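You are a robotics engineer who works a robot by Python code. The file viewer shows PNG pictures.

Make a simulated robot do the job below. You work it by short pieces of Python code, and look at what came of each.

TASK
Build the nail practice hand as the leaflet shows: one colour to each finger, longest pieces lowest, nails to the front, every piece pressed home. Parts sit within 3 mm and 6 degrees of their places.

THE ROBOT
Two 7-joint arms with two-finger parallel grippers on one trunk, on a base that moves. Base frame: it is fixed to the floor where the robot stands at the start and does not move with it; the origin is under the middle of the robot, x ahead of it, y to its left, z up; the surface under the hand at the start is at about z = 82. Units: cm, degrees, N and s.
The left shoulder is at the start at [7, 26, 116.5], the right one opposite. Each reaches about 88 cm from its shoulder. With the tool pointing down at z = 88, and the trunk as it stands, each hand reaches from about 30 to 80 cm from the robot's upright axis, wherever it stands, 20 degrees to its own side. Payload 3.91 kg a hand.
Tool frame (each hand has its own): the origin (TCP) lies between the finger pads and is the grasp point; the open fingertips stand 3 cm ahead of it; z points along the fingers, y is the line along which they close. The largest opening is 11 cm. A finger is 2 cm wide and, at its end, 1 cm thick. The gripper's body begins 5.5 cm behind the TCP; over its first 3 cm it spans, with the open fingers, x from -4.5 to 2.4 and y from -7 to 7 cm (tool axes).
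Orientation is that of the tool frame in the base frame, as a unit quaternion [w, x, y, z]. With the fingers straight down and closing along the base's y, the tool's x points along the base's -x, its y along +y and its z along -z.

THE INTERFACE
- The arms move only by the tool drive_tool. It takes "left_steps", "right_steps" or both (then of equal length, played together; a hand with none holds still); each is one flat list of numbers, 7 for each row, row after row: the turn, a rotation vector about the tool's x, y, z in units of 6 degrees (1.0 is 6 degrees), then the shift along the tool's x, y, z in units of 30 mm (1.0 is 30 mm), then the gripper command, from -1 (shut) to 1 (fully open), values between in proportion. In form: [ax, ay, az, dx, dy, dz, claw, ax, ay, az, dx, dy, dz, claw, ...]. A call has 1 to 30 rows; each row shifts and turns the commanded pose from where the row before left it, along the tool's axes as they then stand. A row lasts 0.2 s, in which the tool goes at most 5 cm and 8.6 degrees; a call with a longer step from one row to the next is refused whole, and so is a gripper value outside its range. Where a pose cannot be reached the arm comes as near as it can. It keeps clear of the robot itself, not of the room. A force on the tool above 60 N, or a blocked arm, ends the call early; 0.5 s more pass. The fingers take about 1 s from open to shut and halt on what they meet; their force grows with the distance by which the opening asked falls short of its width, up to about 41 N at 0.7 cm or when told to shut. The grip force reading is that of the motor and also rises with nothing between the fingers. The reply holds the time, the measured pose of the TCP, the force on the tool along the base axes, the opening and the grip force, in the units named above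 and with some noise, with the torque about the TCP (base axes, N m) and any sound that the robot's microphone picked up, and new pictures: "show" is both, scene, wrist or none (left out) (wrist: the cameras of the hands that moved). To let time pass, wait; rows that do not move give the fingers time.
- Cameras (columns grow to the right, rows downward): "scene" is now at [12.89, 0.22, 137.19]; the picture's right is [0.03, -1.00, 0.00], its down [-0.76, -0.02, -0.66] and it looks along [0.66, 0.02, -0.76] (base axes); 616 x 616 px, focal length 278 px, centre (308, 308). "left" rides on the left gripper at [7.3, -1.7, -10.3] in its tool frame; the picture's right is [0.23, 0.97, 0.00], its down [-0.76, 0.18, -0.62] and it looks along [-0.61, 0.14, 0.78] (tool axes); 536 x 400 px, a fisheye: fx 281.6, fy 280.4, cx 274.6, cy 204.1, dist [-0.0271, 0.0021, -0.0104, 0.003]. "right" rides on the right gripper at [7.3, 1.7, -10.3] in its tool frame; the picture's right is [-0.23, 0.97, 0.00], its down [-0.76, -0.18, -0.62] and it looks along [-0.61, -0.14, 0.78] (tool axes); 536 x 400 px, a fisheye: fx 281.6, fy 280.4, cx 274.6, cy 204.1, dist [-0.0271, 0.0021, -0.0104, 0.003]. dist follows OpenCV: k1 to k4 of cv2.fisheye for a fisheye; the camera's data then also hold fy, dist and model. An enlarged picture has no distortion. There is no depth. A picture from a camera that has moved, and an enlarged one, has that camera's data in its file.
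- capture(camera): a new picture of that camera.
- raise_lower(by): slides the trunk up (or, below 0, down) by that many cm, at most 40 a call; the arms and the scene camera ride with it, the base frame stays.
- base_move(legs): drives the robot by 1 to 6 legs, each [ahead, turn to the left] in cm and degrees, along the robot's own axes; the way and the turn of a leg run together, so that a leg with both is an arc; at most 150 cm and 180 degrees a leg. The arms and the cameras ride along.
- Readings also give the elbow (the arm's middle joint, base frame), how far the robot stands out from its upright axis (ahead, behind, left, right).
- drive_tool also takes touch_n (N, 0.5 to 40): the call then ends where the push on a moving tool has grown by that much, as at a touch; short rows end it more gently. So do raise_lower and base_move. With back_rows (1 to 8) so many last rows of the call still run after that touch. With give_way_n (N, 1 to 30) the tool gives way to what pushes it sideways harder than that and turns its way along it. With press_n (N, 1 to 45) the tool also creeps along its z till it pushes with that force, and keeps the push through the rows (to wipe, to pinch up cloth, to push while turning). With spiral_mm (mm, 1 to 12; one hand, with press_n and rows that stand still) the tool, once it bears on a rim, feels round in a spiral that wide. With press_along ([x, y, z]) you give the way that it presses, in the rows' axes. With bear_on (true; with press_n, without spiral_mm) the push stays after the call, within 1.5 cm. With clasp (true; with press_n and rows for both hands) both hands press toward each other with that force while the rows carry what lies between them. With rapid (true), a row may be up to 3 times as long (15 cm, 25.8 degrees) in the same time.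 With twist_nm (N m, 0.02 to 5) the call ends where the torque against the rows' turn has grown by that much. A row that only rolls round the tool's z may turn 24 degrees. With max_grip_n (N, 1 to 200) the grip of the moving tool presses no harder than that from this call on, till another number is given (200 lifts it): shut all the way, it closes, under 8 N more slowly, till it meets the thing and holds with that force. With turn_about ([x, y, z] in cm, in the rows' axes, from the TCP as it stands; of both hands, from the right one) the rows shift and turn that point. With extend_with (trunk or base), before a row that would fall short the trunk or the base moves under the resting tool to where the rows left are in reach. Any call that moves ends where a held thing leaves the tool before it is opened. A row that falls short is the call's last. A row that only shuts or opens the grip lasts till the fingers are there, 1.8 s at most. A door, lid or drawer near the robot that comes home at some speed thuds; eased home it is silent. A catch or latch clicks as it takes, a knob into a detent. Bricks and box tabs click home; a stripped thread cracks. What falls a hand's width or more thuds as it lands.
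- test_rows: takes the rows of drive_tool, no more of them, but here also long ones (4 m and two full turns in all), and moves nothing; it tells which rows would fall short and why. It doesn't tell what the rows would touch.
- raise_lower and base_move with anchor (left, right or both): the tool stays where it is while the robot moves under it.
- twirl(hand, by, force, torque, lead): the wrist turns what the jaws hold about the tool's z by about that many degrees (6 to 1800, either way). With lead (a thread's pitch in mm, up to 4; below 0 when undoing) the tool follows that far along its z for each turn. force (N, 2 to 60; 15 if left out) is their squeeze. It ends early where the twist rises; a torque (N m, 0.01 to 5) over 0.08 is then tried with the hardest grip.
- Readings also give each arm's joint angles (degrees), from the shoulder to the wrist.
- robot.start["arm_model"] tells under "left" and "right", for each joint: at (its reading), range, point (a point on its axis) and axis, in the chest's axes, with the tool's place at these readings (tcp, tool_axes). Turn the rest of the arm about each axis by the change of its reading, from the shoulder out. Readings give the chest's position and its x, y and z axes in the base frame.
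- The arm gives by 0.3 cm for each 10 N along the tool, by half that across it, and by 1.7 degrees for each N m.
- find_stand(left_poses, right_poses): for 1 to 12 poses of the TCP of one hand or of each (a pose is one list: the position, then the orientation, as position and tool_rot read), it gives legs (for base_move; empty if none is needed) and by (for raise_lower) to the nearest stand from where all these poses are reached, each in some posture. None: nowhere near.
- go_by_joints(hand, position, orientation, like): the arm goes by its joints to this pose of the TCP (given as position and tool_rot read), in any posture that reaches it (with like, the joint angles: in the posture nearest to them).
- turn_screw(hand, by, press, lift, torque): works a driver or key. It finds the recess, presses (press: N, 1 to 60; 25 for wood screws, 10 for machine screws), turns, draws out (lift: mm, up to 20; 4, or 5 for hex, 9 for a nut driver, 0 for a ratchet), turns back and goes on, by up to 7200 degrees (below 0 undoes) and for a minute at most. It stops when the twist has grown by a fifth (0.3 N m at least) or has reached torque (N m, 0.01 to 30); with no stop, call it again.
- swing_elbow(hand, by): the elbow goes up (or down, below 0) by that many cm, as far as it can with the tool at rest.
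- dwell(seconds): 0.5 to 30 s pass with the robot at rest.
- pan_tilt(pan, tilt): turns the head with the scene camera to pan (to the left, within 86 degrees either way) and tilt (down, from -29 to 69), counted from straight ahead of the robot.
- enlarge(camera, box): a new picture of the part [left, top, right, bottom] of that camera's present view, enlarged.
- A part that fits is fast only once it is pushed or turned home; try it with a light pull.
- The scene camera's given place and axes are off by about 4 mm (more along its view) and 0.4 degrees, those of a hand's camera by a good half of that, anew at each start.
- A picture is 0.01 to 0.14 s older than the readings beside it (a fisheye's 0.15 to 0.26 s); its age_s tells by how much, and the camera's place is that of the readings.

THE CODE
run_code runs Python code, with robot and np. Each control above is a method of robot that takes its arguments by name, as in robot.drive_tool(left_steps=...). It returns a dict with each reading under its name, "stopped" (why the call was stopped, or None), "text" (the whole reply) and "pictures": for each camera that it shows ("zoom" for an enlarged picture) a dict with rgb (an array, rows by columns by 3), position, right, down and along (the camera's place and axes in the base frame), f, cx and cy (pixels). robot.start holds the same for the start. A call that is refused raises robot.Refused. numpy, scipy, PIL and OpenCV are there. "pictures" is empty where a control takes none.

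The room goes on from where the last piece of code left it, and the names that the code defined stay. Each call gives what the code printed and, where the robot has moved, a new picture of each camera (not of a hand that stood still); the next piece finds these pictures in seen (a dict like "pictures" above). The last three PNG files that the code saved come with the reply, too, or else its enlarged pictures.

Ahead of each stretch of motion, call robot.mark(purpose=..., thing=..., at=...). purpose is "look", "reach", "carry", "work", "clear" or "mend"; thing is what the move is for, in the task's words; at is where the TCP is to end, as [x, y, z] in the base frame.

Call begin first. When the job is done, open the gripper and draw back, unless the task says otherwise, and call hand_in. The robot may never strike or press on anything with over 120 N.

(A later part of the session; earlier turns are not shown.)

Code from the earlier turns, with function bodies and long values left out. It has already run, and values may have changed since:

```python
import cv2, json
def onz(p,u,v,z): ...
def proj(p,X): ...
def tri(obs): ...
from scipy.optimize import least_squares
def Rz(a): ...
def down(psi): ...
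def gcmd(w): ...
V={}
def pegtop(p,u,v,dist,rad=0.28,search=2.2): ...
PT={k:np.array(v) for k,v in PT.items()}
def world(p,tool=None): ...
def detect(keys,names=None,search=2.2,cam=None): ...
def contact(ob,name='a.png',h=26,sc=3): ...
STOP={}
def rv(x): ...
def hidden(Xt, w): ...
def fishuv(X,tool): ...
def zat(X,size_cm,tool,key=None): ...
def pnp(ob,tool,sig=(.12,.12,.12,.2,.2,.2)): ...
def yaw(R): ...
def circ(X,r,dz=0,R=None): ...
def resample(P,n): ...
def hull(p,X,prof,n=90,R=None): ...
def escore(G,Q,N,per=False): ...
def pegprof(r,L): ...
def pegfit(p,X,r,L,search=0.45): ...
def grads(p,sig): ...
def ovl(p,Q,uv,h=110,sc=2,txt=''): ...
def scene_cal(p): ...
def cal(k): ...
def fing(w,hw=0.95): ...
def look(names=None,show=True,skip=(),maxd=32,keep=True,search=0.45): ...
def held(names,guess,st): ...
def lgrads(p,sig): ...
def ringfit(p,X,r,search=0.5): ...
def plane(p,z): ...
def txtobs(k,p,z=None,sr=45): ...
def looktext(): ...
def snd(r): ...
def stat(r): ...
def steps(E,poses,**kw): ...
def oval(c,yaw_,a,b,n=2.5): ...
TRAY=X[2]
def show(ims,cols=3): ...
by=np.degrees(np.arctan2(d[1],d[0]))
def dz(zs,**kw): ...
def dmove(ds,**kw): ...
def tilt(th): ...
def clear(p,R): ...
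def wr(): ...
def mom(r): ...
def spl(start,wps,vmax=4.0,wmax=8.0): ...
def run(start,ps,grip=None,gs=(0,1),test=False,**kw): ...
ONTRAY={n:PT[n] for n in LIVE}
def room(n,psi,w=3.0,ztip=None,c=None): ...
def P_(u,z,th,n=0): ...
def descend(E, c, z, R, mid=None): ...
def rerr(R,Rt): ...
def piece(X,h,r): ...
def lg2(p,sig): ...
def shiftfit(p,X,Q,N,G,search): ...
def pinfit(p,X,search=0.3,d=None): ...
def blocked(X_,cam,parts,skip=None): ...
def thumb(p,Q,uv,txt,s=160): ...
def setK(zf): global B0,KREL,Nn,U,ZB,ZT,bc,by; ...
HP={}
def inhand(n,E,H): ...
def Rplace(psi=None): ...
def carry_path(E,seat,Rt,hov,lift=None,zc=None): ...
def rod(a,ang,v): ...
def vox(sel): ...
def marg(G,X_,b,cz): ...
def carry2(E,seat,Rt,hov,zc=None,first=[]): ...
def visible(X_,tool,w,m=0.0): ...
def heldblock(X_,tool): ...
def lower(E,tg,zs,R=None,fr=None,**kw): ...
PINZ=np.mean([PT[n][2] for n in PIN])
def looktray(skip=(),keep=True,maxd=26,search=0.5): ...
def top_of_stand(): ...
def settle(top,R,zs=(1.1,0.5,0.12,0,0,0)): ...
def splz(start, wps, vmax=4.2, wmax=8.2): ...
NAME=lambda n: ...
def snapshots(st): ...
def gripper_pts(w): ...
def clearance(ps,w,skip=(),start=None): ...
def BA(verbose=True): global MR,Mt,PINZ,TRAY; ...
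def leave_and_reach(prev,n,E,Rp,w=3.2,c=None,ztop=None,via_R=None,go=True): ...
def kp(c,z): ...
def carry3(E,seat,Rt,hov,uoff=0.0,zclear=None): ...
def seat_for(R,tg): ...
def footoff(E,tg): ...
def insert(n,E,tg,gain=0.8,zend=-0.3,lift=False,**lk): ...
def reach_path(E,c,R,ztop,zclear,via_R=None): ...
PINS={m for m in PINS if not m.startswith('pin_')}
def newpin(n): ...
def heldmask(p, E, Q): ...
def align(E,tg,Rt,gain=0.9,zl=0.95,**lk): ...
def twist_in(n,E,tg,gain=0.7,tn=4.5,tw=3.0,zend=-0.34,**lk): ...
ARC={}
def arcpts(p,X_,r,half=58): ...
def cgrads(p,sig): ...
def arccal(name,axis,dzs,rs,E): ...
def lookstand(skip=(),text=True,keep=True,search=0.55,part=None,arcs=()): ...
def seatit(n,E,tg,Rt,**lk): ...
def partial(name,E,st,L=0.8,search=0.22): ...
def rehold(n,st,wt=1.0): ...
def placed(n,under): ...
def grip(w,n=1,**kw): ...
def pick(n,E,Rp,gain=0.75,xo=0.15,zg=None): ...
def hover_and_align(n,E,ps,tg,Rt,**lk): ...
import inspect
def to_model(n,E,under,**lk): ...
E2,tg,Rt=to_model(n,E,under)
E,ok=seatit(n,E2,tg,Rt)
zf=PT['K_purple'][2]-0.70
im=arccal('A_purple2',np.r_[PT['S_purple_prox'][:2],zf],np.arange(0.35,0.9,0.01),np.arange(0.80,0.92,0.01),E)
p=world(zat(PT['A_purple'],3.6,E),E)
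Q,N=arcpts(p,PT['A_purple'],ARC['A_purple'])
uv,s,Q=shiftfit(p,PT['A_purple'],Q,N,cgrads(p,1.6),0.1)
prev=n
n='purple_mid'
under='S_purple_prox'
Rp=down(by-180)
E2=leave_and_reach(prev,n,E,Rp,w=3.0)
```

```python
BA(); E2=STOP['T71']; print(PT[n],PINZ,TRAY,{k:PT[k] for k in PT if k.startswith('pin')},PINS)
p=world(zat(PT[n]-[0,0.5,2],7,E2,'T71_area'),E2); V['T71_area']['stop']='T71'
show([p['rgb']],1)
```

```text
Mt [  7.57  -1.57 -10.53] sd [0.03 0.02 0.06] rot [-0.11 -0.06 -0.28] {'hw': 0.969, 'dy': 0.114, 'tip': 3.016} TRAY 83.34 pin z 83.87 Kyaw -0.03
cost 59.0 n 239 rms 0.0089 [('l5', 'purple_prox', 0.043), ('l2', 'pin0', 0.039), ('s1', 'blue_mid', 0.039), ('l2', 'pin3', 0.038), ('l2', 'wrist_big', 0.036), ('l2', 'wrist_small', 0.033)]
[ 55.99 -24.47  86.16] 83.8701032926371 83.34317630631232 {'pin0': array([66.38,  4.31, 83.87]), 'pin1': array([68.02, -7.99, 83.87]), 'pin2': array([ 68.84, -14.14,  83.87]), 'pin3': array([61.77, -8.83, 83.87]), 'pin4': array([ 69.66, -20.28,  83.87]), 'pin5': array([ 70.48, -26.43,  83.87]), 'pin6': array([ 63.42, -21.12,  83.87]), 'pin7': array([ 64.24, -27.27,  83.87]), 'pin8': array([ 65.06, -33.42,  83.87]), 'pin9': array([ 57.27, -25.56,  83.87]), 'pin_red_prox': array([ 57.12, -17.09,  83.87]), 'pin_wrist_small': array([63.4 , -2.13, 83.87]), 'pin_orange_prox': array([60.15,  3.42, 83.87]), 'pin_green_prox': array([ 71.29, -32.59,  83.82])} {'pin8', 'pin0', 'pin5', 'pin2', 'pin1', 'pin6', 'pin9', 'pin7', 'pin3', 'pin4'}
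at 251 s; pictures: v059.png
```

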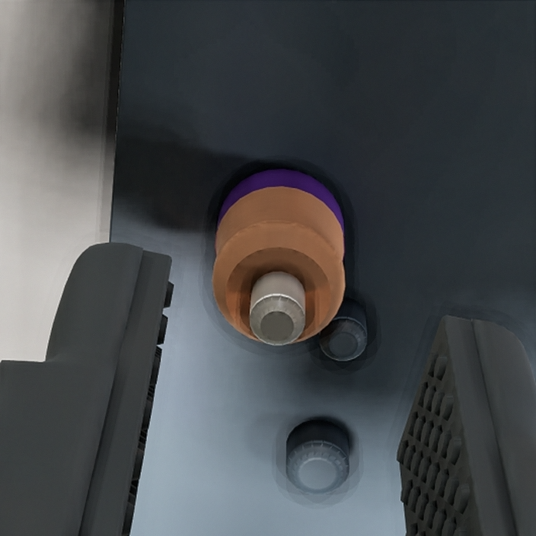

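```python
ONTRAY[n]=PT[n]
E,ims=pick(n,E2,Rp,zg=TRAY+0.9+3.02); show(ims,12); print(HP)
```

```text
clear (4.92, 'orange_tip', 4)
n 5 t 251.8 err [-0.12  0.41 -0.14] [-0.08  0.08 -0.09] F [0.5, -0.5, -1.0] w 3.04 q [61.7, 27.2, -107.5, 92.4, -59.6, -26.1, 68.3] cz 142.42 ["left joints allow a turn about the tool's z of: [250.0, -110.0]"]
grip None w 1.7 gf 10.9 F [0.4, 0.2, 0.9] []
T72 corr [-0.01 -0.05  0.05 -0.02 -0.02  0.01] n 5 med 0.002 {}
was [-0.33  0.01  0.96] held [-0.32  0.    0.96] [ 0.15 -0.18  0.33]
{'n': 'purple_mid', 'peg': array([-0.32,  0.  ,  0.96]), 'ax': array([-0.,  0.,  1.]), 'L': np.float64(2.81477431984608), 'foot': array([-0.33,  0.  ,  3.78]), 'r': 0.88}
at 254 s; pictures: scene, left, v060.png
```

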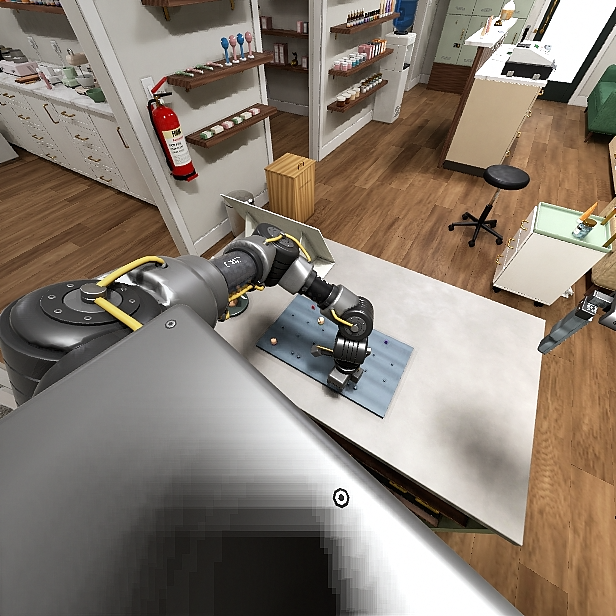

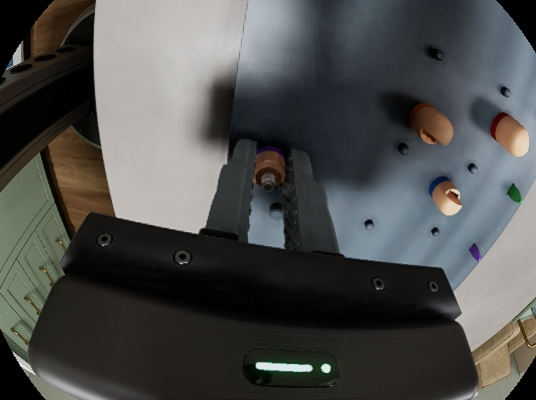

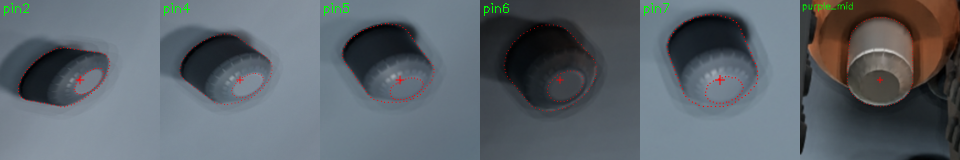

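```python
E2,tg,Rt=to_model(n,E,under,arcs=('A_purple2',))
```

```text
clear (0.63, 'S_blue_mid', 24) (0.63, 'S_blue_mid', 20)
25 every row is in reach
n 25 t 258.9 err [0.2  0.11 0.12] [0.1  0.08 0.07] F [-0.5, 0.1, 0.0] w 1.7 q [79.3, 72.0, -104.1, 49.4, -69.0, 12.6, -13.2] cz 142.78 ["left joints allow a turn about the tool's z of: [170.0, -200.0]"]
T73 corr [-0.03 -0.05  0.01 -0.02  0.07  0.02] {'txtN': 0.004, 'txtT': 0.001, 'txtR': 0.007, 'A_purple2': 0.004}
slip [ 0.01 -0.02  0.  ] foot [-0.31 -0.01  3.78]
off [0.14 0.38 1.83] [0.08 0.15 0.09]
at 259 s; pictures: scene, left, v061.png
```

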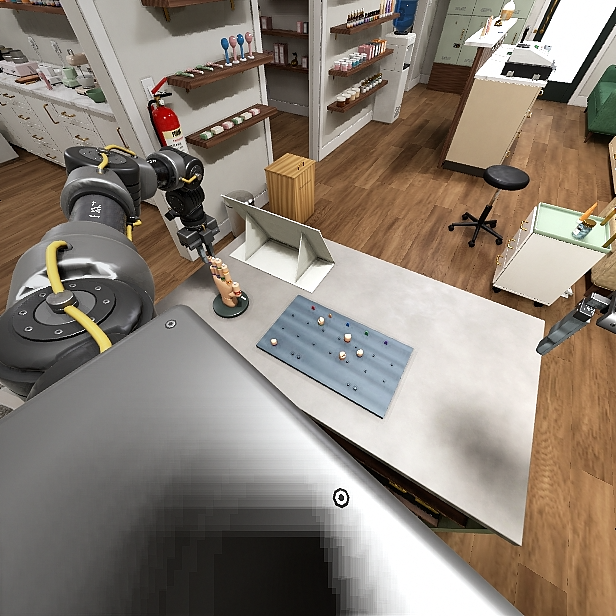

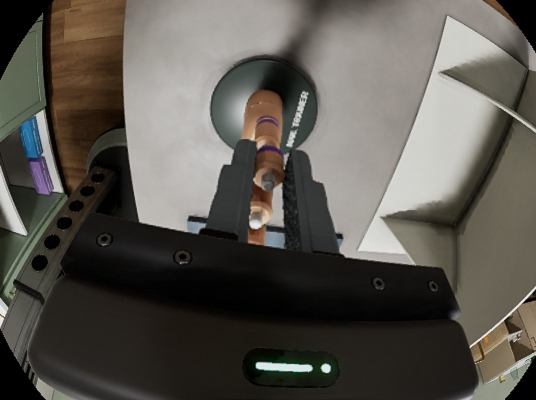

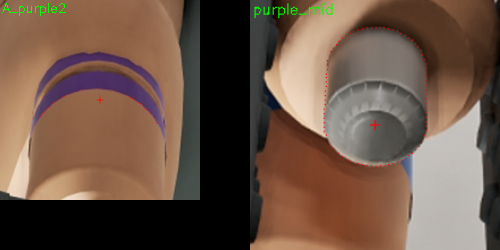

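```python
E,ok=seatit(n,E2,tg,Rt,arcs=('A_purple2',)); print(ok)
```

```text
stopped None pos [56.53, 30.05, 104.38] F [-0.1, 1.2, 0.2] [0.68, 0.41, -0.42] T [-0.01, -0.03, 0.01] w 1.7 gf 11.0 t 260.0 ["left joints allow a turn about the tool's z of: [170.0, -200.0]"]
T74 corr [-0.03 -0.03  0.   -0.03  0.08 -0.01] {'txtN': 0.002, 'txtT': 0.002, 'txtR': 0.005, 'A_purple2': 0.005}
off [ 0.16 -0.11  0.91] [ 0.08  0.16 -0.34]
stopped stopped in row 13 (left hand): the force on the tool changed by as much as was asked; the commanded pose now lies on the row's line, as far along as the tool got pos [56.41, 30.2, 103.29] F [-0.1, 0.2, 0.4] None T [0.0, 0.0, -0.01] w 1.7 gf 11.5 t 263.2 ["left joints allow a turn about the tool's z of: [170.0, -200.0]", 'heard: snap', "stopped in row 13 (left hand): the force on the tool changed by as much as was asked; the commanded pose now lies on the row's line, as far along as the tool got"]
T75 corr [-0.02 -0.07  0.07 -0.04  0.05 -0.  ] {'txtN': 0.011, 'txtT': 0.002, 'txtR': 0.011, 'A_purple2': 0.005}
off [ 0.05 -0.01 -0.12]
True
at 263 s; pictures: scene, left, 649_zoom.png, 651_zoom.png, 652_zoom.png
```

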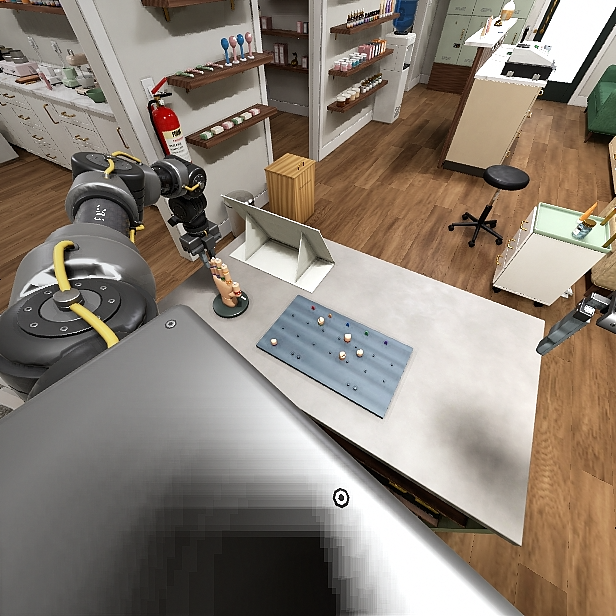

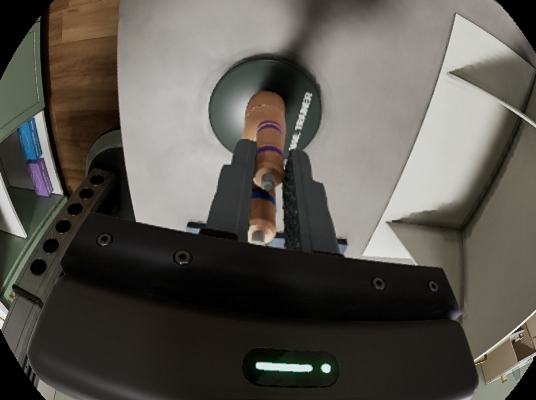

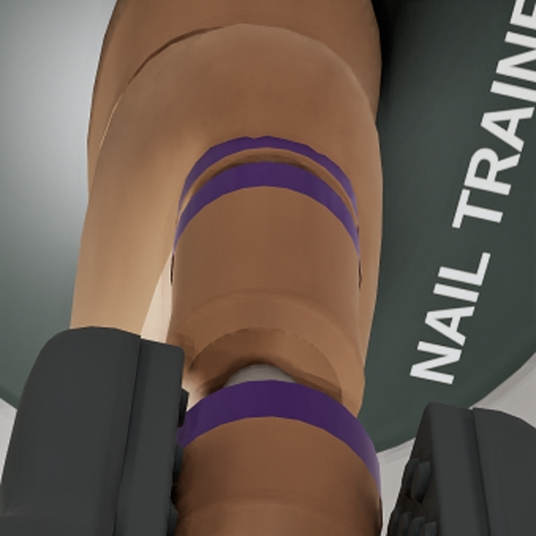

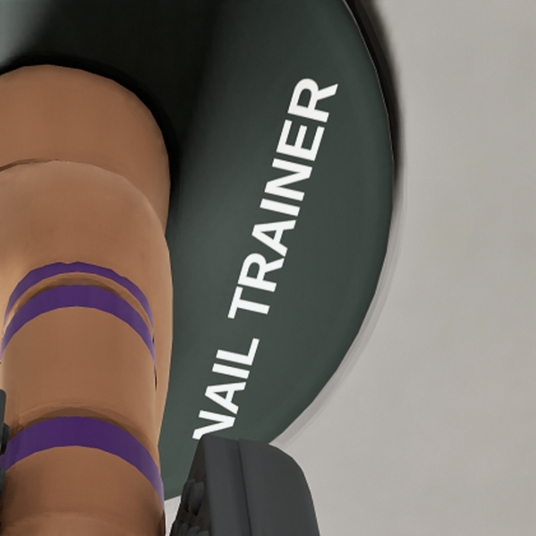

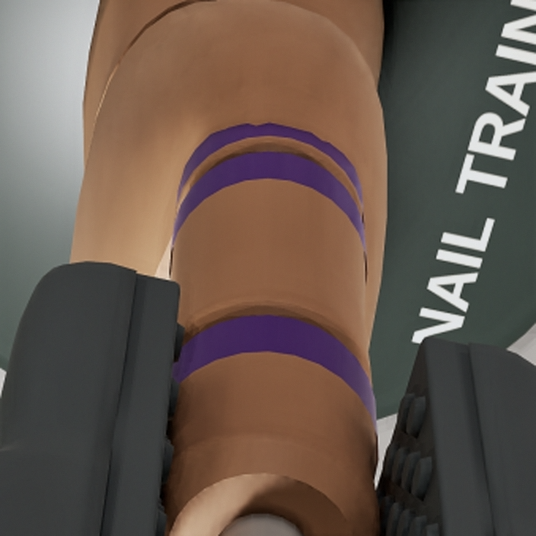

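```python
zf=PT['S_purple_prox'][2]-0.70
im=arccal('A_purple3',np.r_[PT['S_purple_prox'][:2],zf],np.arange(0.55,0.9,0.01),np.arange(0.80,0.92,0.01),E)
placed(n,under); prev=n
keys={c:[k for k in V if k.endswith(c+'_tip')] for c in ['red','orange','green','blue','purple']}; print(keys)
def lab(k,s=330):
    im=cv2.resize(V[k]['rgb'],(s,s),interpolation=cv2.INTER_AREA).copy(); cv2.putText(im,k,(2,14),0,0.5,(0,255,0),1); return im
show([lab(k) for k in keys['red']+keys['orange']+keys['blue']+keys['green']+keys['purple']],6)
```

```text
arc A_purple3 0.56 0.82 0.58 [0.03 0.01 0.  ]
{'red': ['T43_red_tip', 'T44_red_tip', 'T61_red_tip', 'T62_red_tip', 'T71_red_tip', 'T72_red_tip'], 'orange': ['T43_orange_tip', 'T44_orange_tip', 'T61_orange_tip', 'T62_orange_tip', 'T71_orange_tip', 'T72_orange_tip'], 'green': ['T43_green_tip', 'T44_green_tip', 'T50_green_tip', 'T51_green_tip', 'T56_green_tip'], 'blue': ['T61_blue_tip', 'T62_blue_tip', 'T71_blue_tip', 'T72_blue_tip'], 'purple': ['T28_purple_tip', 'T29_purple_tip', 'T56_purple_tip', 'T57_purple_tip']}
at 263 s; pictures: v062.png
```

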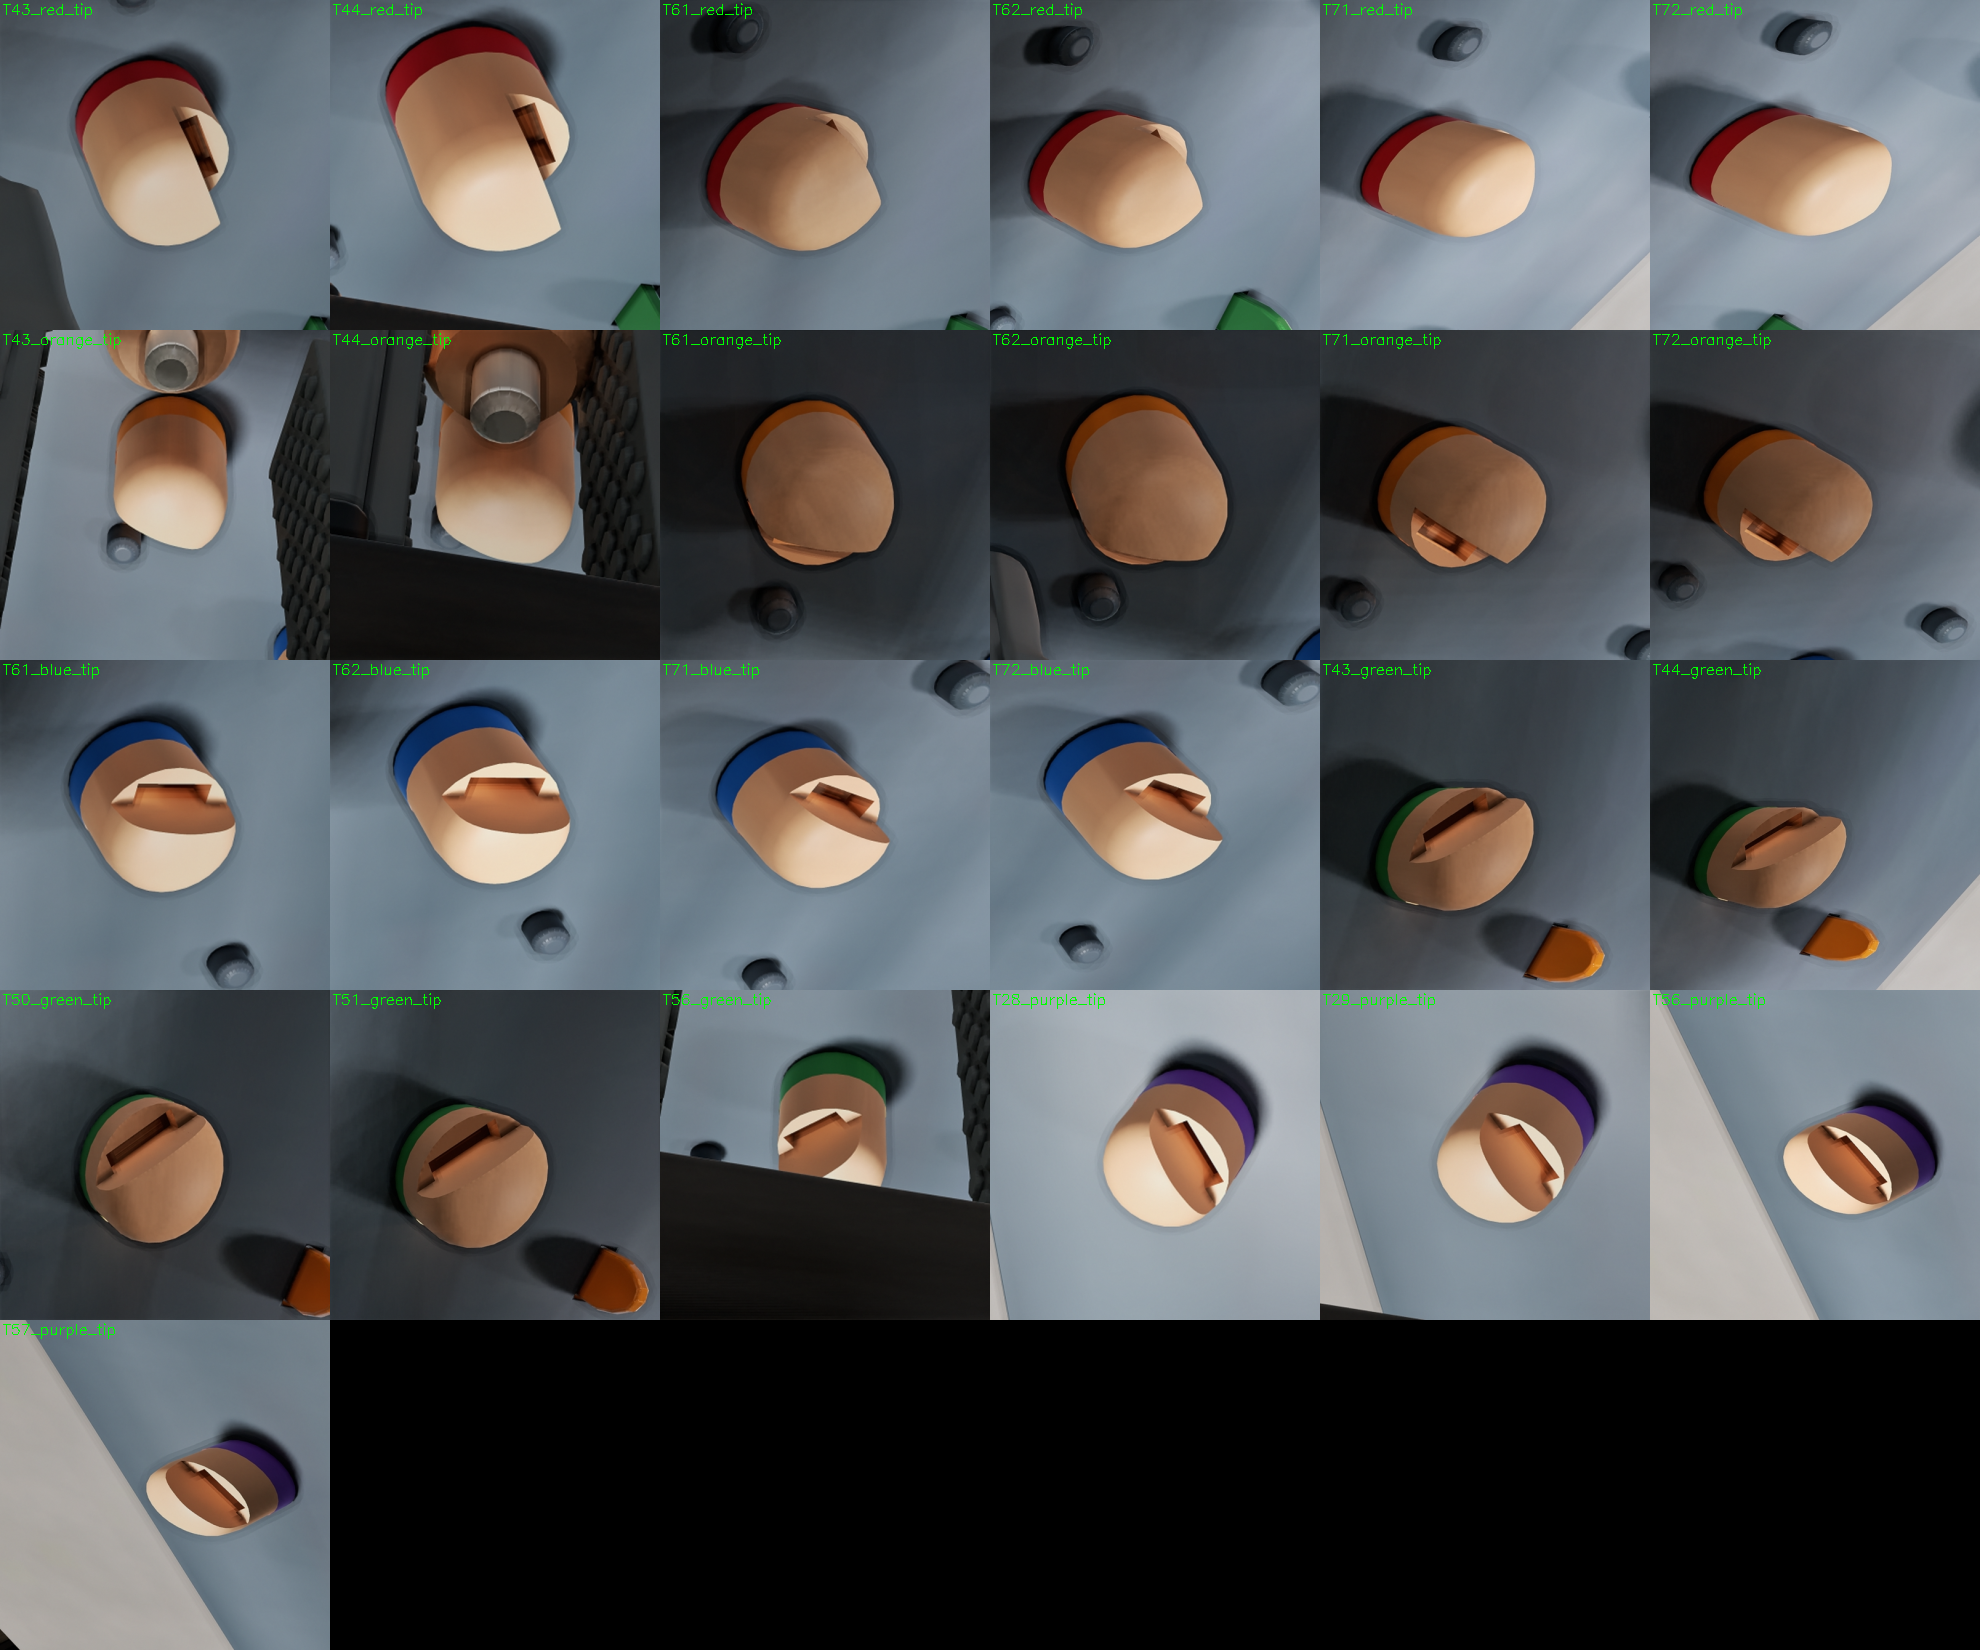

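```python
def big(k,box=None,sc=2,step=20,gam=1.0):
    im=V[k]['rgb']; b=box or [0,0,im.shape[1],im.shape[0]]; c=im[b[1]:b[3],b[0]:b[2]]
    c=(255*(c/255.)**gam).astype(np.uint8); c=cv2.resize(c,None,fx=sc,fy=sc,interpolation=cv2.INTER_CUBIC).copy()
    for x in range(-(-b[0]//step)*step,b[2],step):
        X=int((x-b[0]+.5)*sc); cv2.line(c,(X,0),(X,8),(0,255,0),1); cv2.putText(c,str(x),(X-12,20),0,0.35,(0,255,0),1)
        for y in range(-(-b[1]//step)*step,b[3],step): cv2.circle(c,(X,int((y-b[1]+.5)*sc)),1,(0,255,255),-1)
    for y in range(-(-b[1]//step)*step,b[3],step): cv2.putText(c,str(y),(0,int((y-b[1]+.5)*sc)+4),0,0.35,(0,255,0),1)
    cv2.putText(c,k,(30,c.shape[0]-8),0,0.5,(0,255,0),1); return c
show([big(k,[80,60,410,400]) for k in ['T62_blue_tip','T72_blue_tip','T61_blue_tip']]+[big('T44_red_tip',[80,30,410,420]),big('T43_red_tip',[80,60,410,420]),big('T50_green_tip',[90,140,420,440],gam=0.6)],3)
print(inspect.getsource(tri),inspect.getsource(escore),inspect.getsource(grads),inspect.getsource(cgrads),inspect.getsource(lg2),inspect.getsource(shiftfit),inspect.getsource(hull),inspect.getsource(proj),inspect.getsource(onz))
```

```text
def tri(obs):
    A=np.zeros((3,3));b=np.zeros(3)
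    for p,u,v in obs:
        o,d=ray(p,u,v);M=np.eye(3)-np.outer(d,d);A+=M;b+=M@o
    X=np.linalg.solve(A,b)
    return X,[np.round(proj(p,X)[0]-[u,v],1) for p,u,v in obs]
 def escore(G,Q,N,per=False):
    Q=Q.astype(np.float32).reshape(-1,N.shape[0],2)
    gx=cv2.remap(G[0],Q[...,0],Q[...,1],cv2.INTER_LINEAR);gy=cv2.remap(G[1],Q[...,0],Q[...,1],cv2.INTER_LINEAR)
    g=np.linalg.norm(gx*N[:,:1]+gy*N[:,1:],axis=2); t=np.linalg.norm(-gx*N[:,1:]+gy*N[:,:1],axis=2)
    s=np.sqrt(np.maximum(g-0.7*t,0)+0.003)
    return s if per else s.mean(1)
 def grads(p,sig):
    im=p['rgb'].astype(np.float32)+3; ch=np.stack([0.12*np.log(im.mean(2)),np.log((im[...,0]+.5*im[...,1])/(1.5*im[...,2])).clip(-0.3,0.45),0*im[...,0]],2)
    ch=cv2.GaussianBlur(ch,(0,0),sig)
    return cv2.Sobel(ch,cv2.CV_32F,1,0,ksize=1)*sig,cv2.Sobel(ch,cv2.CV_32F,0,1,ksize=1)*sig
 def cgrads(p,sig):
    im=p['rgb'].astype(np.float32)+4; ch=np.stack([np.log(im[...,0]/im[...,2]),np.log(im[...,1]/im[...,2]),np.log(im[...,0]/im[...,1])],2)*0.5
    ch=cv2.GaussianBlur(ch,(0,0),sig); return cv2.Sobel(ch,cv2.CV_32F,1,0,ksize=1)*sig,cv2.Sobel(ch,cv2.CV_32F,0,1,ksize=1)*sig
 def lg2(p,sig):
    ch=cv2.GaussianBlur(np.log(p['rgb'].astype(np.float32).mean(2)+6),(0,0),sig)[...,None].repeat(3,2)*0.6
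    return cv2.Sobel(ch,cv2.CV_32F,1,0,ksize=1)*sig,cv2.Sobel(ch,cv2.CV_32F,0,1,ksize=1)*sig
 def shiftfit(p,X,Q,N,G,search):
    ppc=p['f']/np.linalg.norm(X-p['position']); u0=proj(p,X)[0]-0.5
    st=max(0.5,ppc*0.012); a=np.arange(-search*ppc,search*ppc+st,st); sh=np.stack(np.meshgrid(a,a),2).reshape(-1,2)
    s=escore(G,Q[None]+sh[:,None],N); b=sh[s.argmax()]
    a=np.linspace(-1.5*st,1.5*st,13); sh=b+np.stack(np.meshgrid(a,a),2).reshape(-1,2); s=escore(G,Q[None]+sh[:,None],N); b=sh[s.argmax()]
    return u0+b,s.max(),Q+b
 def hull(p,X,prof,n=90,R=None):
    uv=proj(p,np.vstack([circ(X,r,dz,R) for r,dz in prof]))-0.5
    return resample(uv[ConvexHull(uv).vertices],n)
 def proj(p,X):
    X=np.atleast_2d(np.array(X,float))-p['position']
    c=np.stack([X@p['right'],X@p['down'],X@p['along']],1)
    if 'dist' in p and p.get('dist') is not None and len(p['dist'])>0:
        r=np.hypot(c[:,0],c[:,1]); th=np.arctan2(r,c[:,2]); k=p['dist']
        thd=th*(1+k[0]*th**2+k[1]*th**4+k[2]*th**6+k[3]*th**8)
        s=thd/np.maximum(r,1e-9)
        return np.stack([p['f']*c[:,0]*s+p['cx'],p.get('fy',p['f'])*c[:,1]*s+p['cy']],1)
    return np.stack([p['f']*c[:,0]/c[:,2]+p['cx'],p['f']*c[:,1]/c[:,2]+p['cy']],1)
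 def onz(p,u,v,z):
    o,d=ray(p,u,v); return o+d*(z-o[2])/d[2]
at 263 s; pictures: v063.png
```

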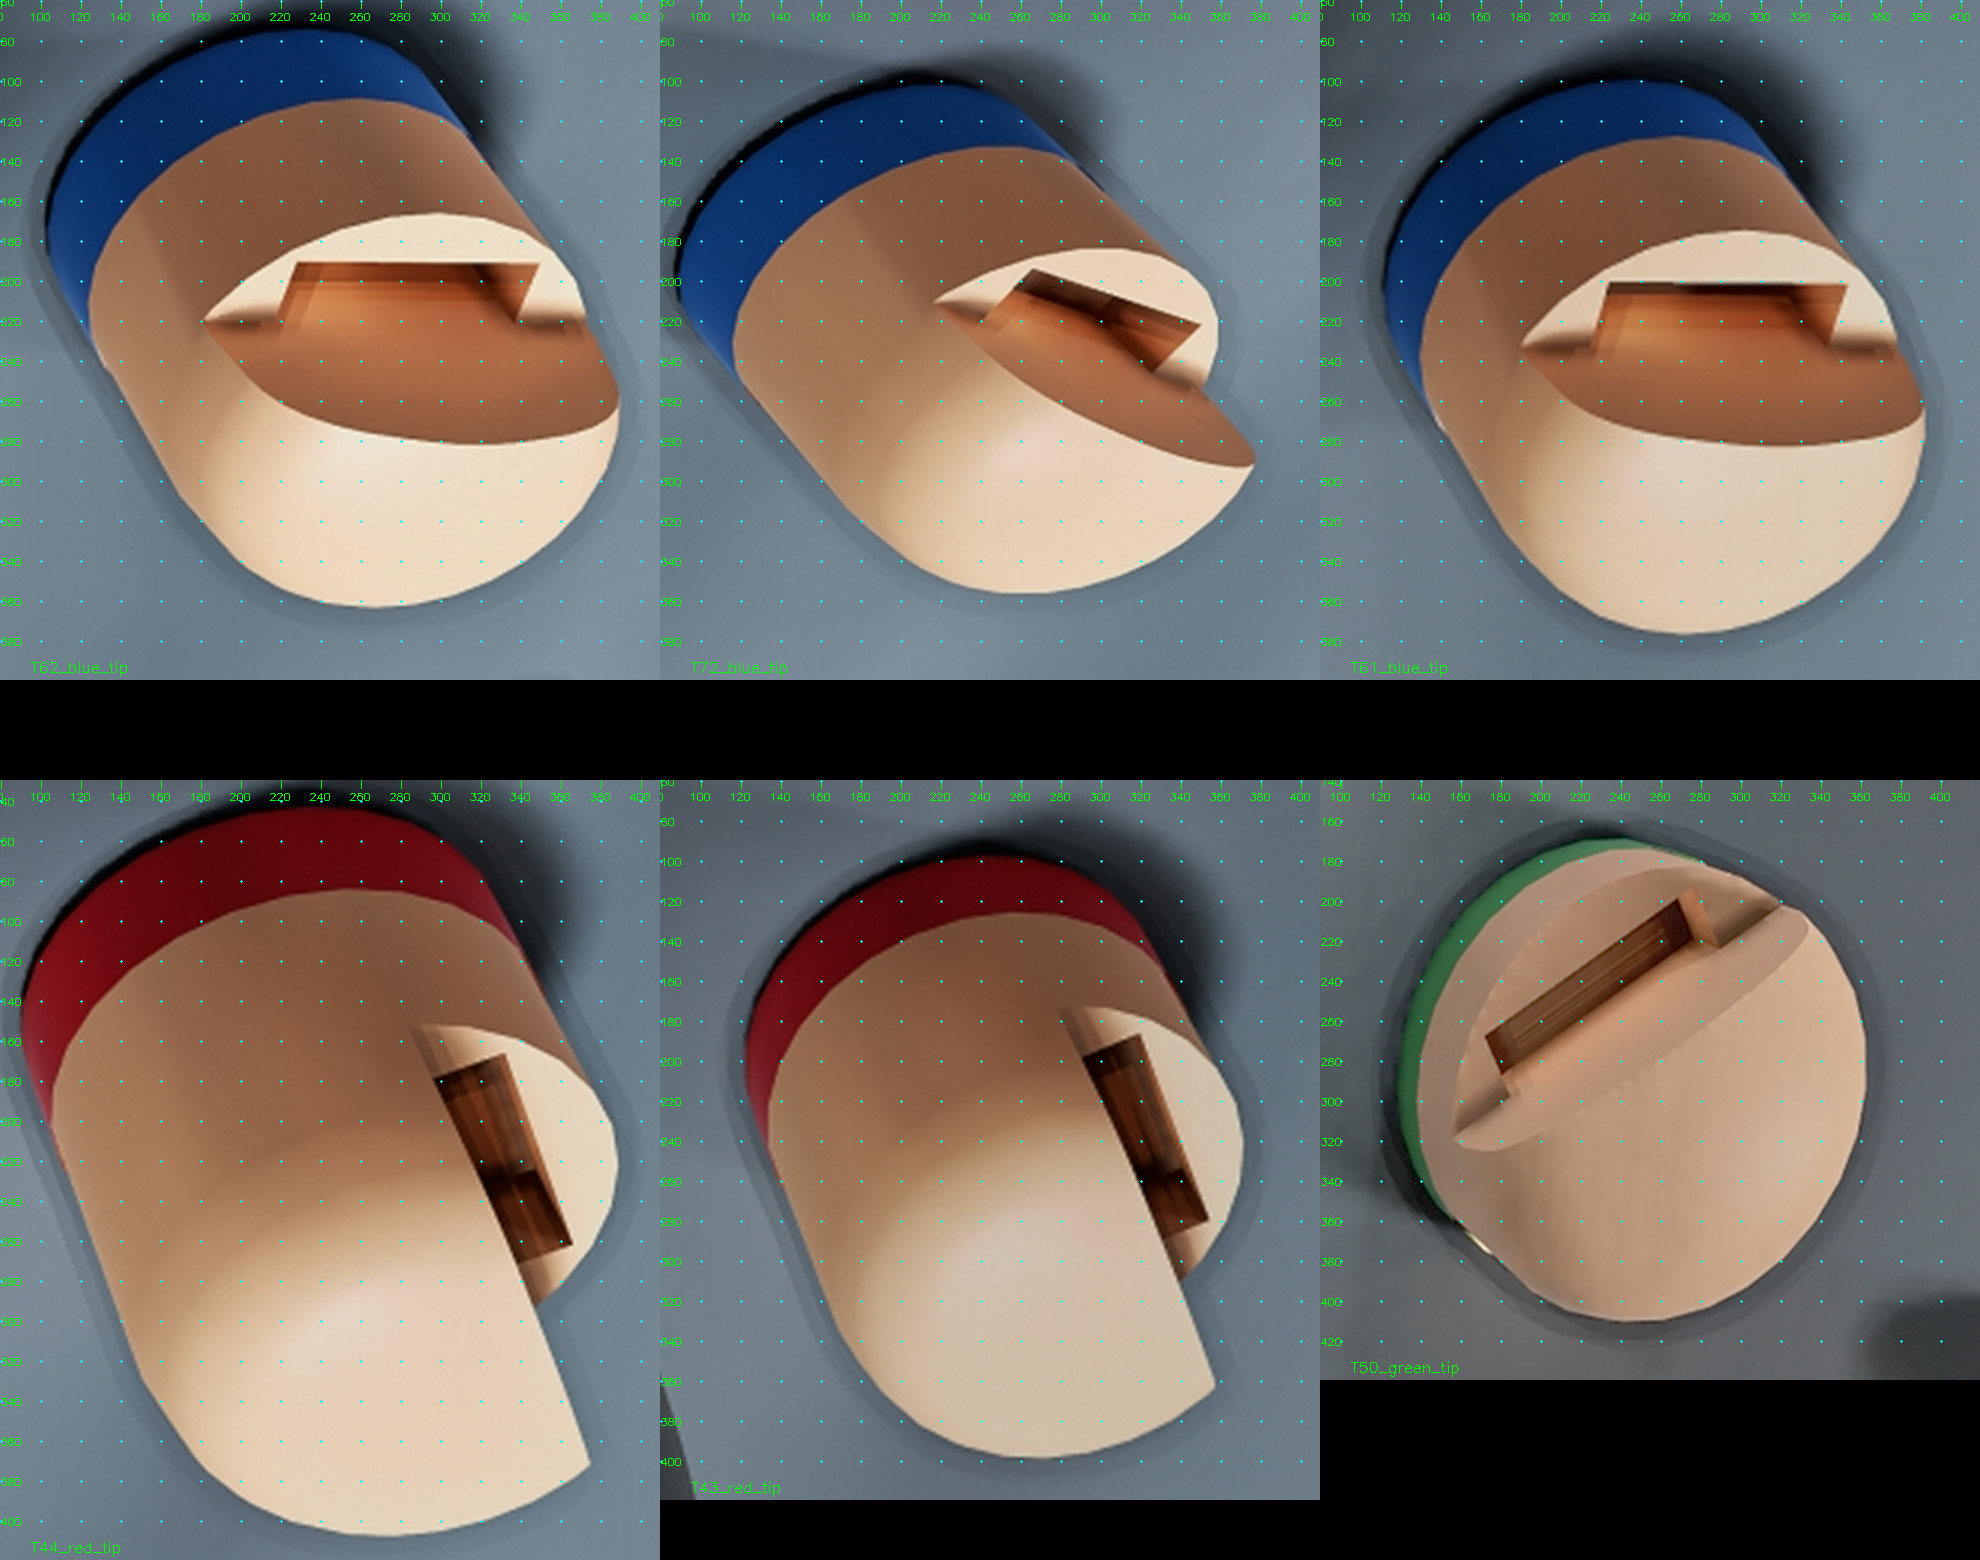

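```python
pts={'FL':[('T62',228,190.5),('T72',265.5,193.5),('T61',223,200.5)],'FR':[('T62',349.5,191),('T72',350,221.5),('T61',343,201.5)],'BL':[('T62',218,220),('T72',242,218.5),('T61',217,232.5)],'BR':[('T62',338,220),('T72',326.5,246.5),('T61',335,232.5)],'EL':[('T62',181,220),('T72',216,210.5),('T61',179.5,233)],'ER':[('T62',372,219.5),('T61',368,232)]}
X={}
for k,o in pts.items():
    X[k],e=tri([(cal(s+'_blue_tip'),u+.5,v+.5) for s,u,v in o]); print(k,X[k],X[k][2]-TRAY,e)
zl=np.mean([X[k][2] for k in('FL','FR','BL','BR')])
for s in('T62','T61','T72'):
    Y={k:onz(cal(s+'_blue_tip'),u+.5,v+.5,zl) for k,o in pts.items() for s_,u,v in o if s_==s}
    t=Y['FR']-Y['FL']; L=np.linalg.norm(t); t/=L; nn=np.array([-t[1],t[0],0]); m=(Y['FR']+Y['FL'])/2
    print(s,L,np.degrees(np.arctan2(nn[1],nn[0])),{k:np.round([(y-m)@t,(y-m)@nn],3) for k,y in Y.items()},m)
p=cal('T62_blue_tip')
for u,v in[(124,215),(140,165),(180,130),(220,113),(260,108),(300,117)]: print(onz(p,u+.5,v+.5,TRAY+0.55))
```

```text
FL [ 67.43 -22.01  84.98] 1.6345306128804964 [array([-0.5,  0.4]), array([-0.1,  0.3]), array([ 0.5, -0.8])]
FR [ 68.52 -22.05  84.97] 1.625083450293019 [array([-0.3,  0.5]), array([-0.2,  0.5]), array([ 0.3, -1.1])]
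BL [ 67.45 -22.34  84.96] 1.6149303157937709 [array([0.5, 0.3]), array([-0.2,  0.6]), array([-0.5, -0.9])]
BR [ 68.53 -22.38  84.96] 1.6180369031450397 [array([0.5, 0.7]), array([-0.3, -0.2]), array([-0.2, -0.5])]
EL [ 67.11 -22.33  84.97] 1.6312686852712517 [array([0.1, 0.7]), array([-0.3,  0.4]), array([ 0.1, -1.2])]
ER [ 68.86 -22.42  84.9 ] 1.5554519893965164 [array([-0.2,  0.1]), array([ 0.2, -0.1])]
T62 1.0767303382596927 88.09100822525735 {'FL': array([-0.54,  0.  ]), 'FR': array([0.54, 0.  ]), 'BL': array([-0.53, -0.32]), 'BR': array([ 0.55, -0.32]), 'EL': array([-0.86, -0.32]), 'ER': array([ 0.85, -0.31])} [ 67.98 -22.03  84.97]
T61 1.0829324699582659 87.80345675967254 {'FL': array([-0.54,  0.  ]), 'FR': array([ 0.54, -0.  ]), 'BL': array([-0.51, -0.33]), 'BR': array([ 0.56, -0.32]), 'EL': array([-0.85, -0.33]), 'ER': array([ 0.86, -0.31])} [ 67.98 -22.04  84.97]
T72 1.0735071877007687 87.97684883559461 {'FL': array([-0.54,  0.  ]), 'FR': array([0.54, 0.  ]), 'BL': array([-0.53, -0.32]), 'BR': array([ 0.56, -0.33]), 'EL': array([-0.85, -0.33])} [ 67.98 -22.03  84.97]
[ 67.13 -23.05  83.89]
[ 67.14 -22.47  83.89]
[ 67.42 -22.08  83.89]
[ 67.74 -21.91  83.89]
[ 68.1  -21.86  83.89]
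[ 68.5  -21.97  83.89]
at 263 s; pictures: none, as the robot has not moved
```

```python
SH=['r','hb','hL','d','sw','st','H','hD','pw']
def tipprof(s,m=40):
    a=np.linspace(0.0,np.pi/2-0.02,m); e=2/s['pw']
    rr=s['r']*np.cos(a)**e; zz=s['hD']+(s['H']-s['hD'])*np.sin(a)**e
    return rr,zz
def tiprad(s,z):
    t=np.clip((z-s['hD'])/(s['H']-s['hD']),0,1); return s['r']*(1-t**s['pw'])**(1/s['pw'])
def tipinside(s,P,m=0.015):
    r=np.hypot(P[...,0],P[...,1]); z=P[...,2]
    ins=(z>0)&(z<s['H']-m)&(r<tiprad(s,z+m)-m)&~((P[...,0]>s['d']-m)&(z>s['hL']-m))
    return ins
def tipcurves(s,Cl):
    # in the tip's own frame (x to the slot side), camera at Cl
    out=[]; rho=np.hypot(Cl[0],Cl[1]); a0=np.arctan2(Cl[1],Cl[0]); r=s['r']
    a=a0+np.radians(np.linspace(-70,70,40)); out.append(('band',np.c_[r*np.cos(a),r*np.sin(a),0*a+s['hb']]))
    rl=tiprad(s,s['hL']); f=np.arccos(s['d']/rl); a=np.linspace(-f,f,36)[1:-1]; out.append(('ledge',np.c_[rl*np.cos(a),rl*np.sin(a),0*a+s['hL']]))
    t=np.linspace(-0.88,0.88,26); out.append(('slotF',np.c_[0*t+s['d']+s['st'],t*s['sw'],0*t+s['hL']]))
    t=np.linspace(0.25,0.85,7)
    for sg in(-1,1): out.append(('slotS',np.c_[s['d']+t*s['st'],0*t+sg*s['sw'],0*t+s['hL']]))
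    zt=s['hD']+(s['H']-s['hD'])*(1-(s['d']/r)**s['pw'])**(1/s['pw']); u=np.sin(np.linspace(0.12,np.pi/2,22)); z=s['hL']+(zt-s['hL'])*u; y=np.sqrt(np.maximum(tiprad(s,z)**2-s['d']**2,0))
    out.append(('wall',np.c_[np.full(43,s['d']),np.r_[-y,y[::-1][1:]],np.r_[z,z[::-1][1:]]]))
    # outline: the sides and the dome
    c=np.clip(r/max(rho,1e-6),-1,1); z=np.linspace(s['hb']+0.1,s['hD'],14)
    if rho>r+0.2:
        for sg in(-1,1): a=a0+sg*np.arccos(c); out.append(('side',np.c_[0*z+r*np.cos(a),0*z+r*np.sin(a),z]))
    else:
        for sg in(-1,1): out.append(('side',np.full((14,3),np.nan)))
    rr,zz=tipprof(s,300); dr=np.gradient(rr); dzz=np.gradient(zz); k=rr+(-dr/dzz)*(zz-Cl[2]); k=np.minimum.accumulate(k)
    a=np.linspace(np.arccos(c)+0.03,2*np.pi-np.arccos(c)-0.03,56); i=np.interp(-rho*np.cos(a),-k,np.arange(300)); r2=np.interp(i,np.arange(300),rr); z2=np.interp(i,np.arange(300),zz)
    out.append(('dome',np.c_[r2*np.cos(a0+a),r2*np.sin(a0+a),z2])); return out
def tipproj(s,T,p,vis=False):
    o,R=T; Cl=R.T@(p['position']-o); cv=tipcurves(s,Cl); Q=[];N=[];M=[];K=[];PW=[]
    for k,P in cv:
        uv=proj(p,np.nan_to_num(P)@R.T+o)-0.5; Q.append(uv)
        if vis:
            t=np.gradient(uv,axis=0); t/=np.linalg.norm(t,axis=1)[:,None]+1e-9; N.append(np.c_[t[:,1],-t[:,0]]); m=~np.isnan(P[:,0]); P=np.nan_to_num(P)
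            d=Cl-P; d/=np.linalg.norm(d,axis=1)[:,None]; m&=~tipinside(s,P[:,None]+d[:,None]*np.linspace(0.03,3.2,90)[None,:,None]).any(1)
            if k in('side','dome'): m&=~((P[:,0]>s['d']-0.03)&(P[:,2]>s['hL']-0.03))
            m&=(uv>12).all(1)&(uv[:,0]<p['rgb'].shape[1]-12)&(uv[:,1]<p['rgb'].shape[0]-12); M.append(m); K+=[k]*len(P); PW.append(P@R.T+o)
    return (np.vstack(Q),np.vstack(N),np.concatenate(M),np.array(K),np.vstack(PW)) if vis else np.vstack(Q)
def egrads(p,sig=1.2):
    im=np.log(p['rgb'].astype(np.float32)+6); l=im.mean(2); ch=np.stack([l*0.8,(im[...,0]-im[...,2])*1.0,(im[...,0]-im[...,1])*1.0],2)
    ch=cv2.GaussianBlur(ch,(0,0),sig); return cv2.Sobel(ch,cv2.CV_32F,1,0,ksize=1)*sig,cv2.Sobel(ch,cv2.CV_32F,0,1,ksize=1)*sig
def findedge(G,Q,N,h):
    t=np.arange(-h,h+0.01,0.5); P=(Q[:,None]+N[:,None]*t[None,:,None]).astype(np.float32)
    gx=cv2.remap(G[0],P[...,0],P[...,1],cv2.INTER_LINEAR); gy=cv2.remap(G[1],P[...,0],P[...,1],cv2.INTER_LINEAR)
    g=np.linalg.norm(gx*N[:,None,:1]+gy*N[:,None,1:],axis=2); tt=np.linalg.norm(-gx*N[:,None,1:]+gy*N[:,None,:1],axis=2); g=np.maximum(g-tt,0)
    i=np.clip((g*np.exp(-0.5*(t/(h*0.9))**2)).argmax(1),1,len(t)-2); j=np.arange(len(Q)); a,b,c=g[j,i-1],g[j,i],g[j,i+1]
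    off=t[i]+0.5*np.clip(0.5*(a-c)/np.minimum(a-2*b+c,-1e-9),-1,1); return Q+N*off[:,None],np.where((i>1)&(i<len(t)-2),np.clip((b-0.02)/0.08,0,1),0)
def gripmask(PW,tool,w): return np.array([not hidden(tool[1].T@(X_-tool[0]),w) for X_ in PW])
def tipfit(ps_,s,T,free=(),dof=(0,1,5),hs=(14,9,6,4,3),masks=None,prior=None,shift=0.0):
    # dof: shifts 0-2 and turns 3-5 (degrees) in the frame of the cameras
    s=dict(s); Gs=[egrads(p) for p in ps_]; s0=dict(s); T0=T; x=np.zeros(len(dof)+len(free)+(2*len(ps_) if shift else 0)); nd=len(dof); nf=len(free)
    def un(x):
        d=np.zeros(6); d[list(dof)]=x[:nd]; s_=dict(s0)
        for k,v in zip(free,x[nd:]): s_[k]=s0[k]+v
        return s_,(T0[0]+d[:3],rv(d[3:])@T0[1]),(x[nd+nf:].reshape(-1,2) if shift else np.zeros((len(ps_),2)))
    ppc=[p['f']/np.linalg.norm(T[0]-p['position']) for p in ps_]
    for h in hs:
        s,T,sh=un(x); D=[]
        for i,(p,G) in enumerate(zip(ps_,Gs)):
            Q,N,M,K,PW=tipproj(s,T,p,True)
            if masks and masks[i]: M&=masks[i](PW,Q,K)
            Ed,w=findedge(G,Q+sh[i]*ppc[i],N,h*ppc[i]/110); D.append((Ed,N,w*M,K))
        def f(x):
            s,T,sh=un(x); o=[]
            for i,(p,(Ed,N,w,K)) in enumerate(zip(ps_,D)):
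                e=((tipproj(s,T,p)+sh[i]*ppc[i]-Ed)*N).sum(1)/ppc[i]/0.008; e=np.nan_to_num(e); o.append(w*e/(1+(e/(h/3))**2)**0.35)
            return np.r_[np.concatenate(o),x[nd:nd+nf]/0.1,x[nd+nf:]/(shift or 1)*2,x[:nd]/(np.array(prior) if prior is not None else 100)]
        x=least_squares(f,x,x_scale=np.r_[[0.01 if k<3 else 0.5 for k in dof],[0.01]*(len(x)-nd)],max_nfev=12).x
    s,T,sh=un(x); ims=[]; es=[]
    for i,(p,(Ed,N,w,K)) in enumerate(zip(ps_,D)):
        Q=tipproj(s,T,p)+sh[i]*ppc[i]; e=((Q-Ed)*N).sum(1)/ppc[i]; es.append(round(float(np.median(abs(e[w>0.3]))),4) if (w>0.3).any() else None); im=p['rgb'].copy()
        for q,w_ in zip(Q,w):
            if w_>0: cv2.circle(im,tuple(np.round(q*16).astype(int).tolist()),22,(0,255,0) if w_>0.3 else (255,255,0),-1,cv2.LINE_AA,4)
        ims.append(im)
    return s,T,ims,es,sh
TS={}; TP={}
s0=dict(r=0.92,hb=0.55,hL=1.62,d=0.33,sw=0.54,st=0.32,H=2.55,hD=1.6,pw=2.3)
T=(np.array([67.98-0.65*0.035,-22.03-0.65,TRAY]),Rz(88))
s,T,ims,es,sh=tipfit([cal(k) for k in keys['blue']],s0,T,free=SH,hs=(20,14,9,6,4,3,3),shift=0.02); print({k:round(float(v),3) for k,v in s.items()},T[0],yaw(T[1]),es,sh); show([i[50:450,50:450] for i in ims],4)
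TS['blue']=s; TP['blue']=T; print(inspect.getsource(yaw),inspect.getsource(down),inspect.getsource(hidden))
```

```text
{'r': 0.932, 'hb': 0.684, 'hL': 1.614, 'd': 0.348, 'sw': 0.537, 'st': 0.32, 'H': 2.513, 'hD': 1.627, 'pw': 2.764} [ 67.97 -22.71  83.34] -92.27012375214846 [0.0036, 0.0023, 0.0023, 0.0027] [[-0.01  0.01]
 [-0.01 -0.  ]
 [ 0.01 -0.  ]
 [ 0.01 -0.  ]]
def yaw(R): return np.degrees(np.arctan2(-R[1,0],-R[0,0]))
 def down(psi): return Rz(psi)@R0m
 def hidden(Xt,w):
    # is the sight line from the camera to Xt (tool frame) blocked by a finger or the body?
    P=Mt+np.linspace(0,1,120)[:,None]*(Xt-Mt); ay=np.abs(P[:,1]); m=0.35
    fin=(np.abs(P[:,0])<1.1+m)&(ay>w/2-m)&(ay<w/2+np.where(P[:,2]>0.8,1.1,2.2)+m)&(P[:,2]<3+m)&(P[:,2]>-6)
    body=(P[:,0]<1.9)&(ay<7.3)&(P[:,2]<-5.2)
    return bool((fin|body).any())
at 263 s; pictures: v064.png
```

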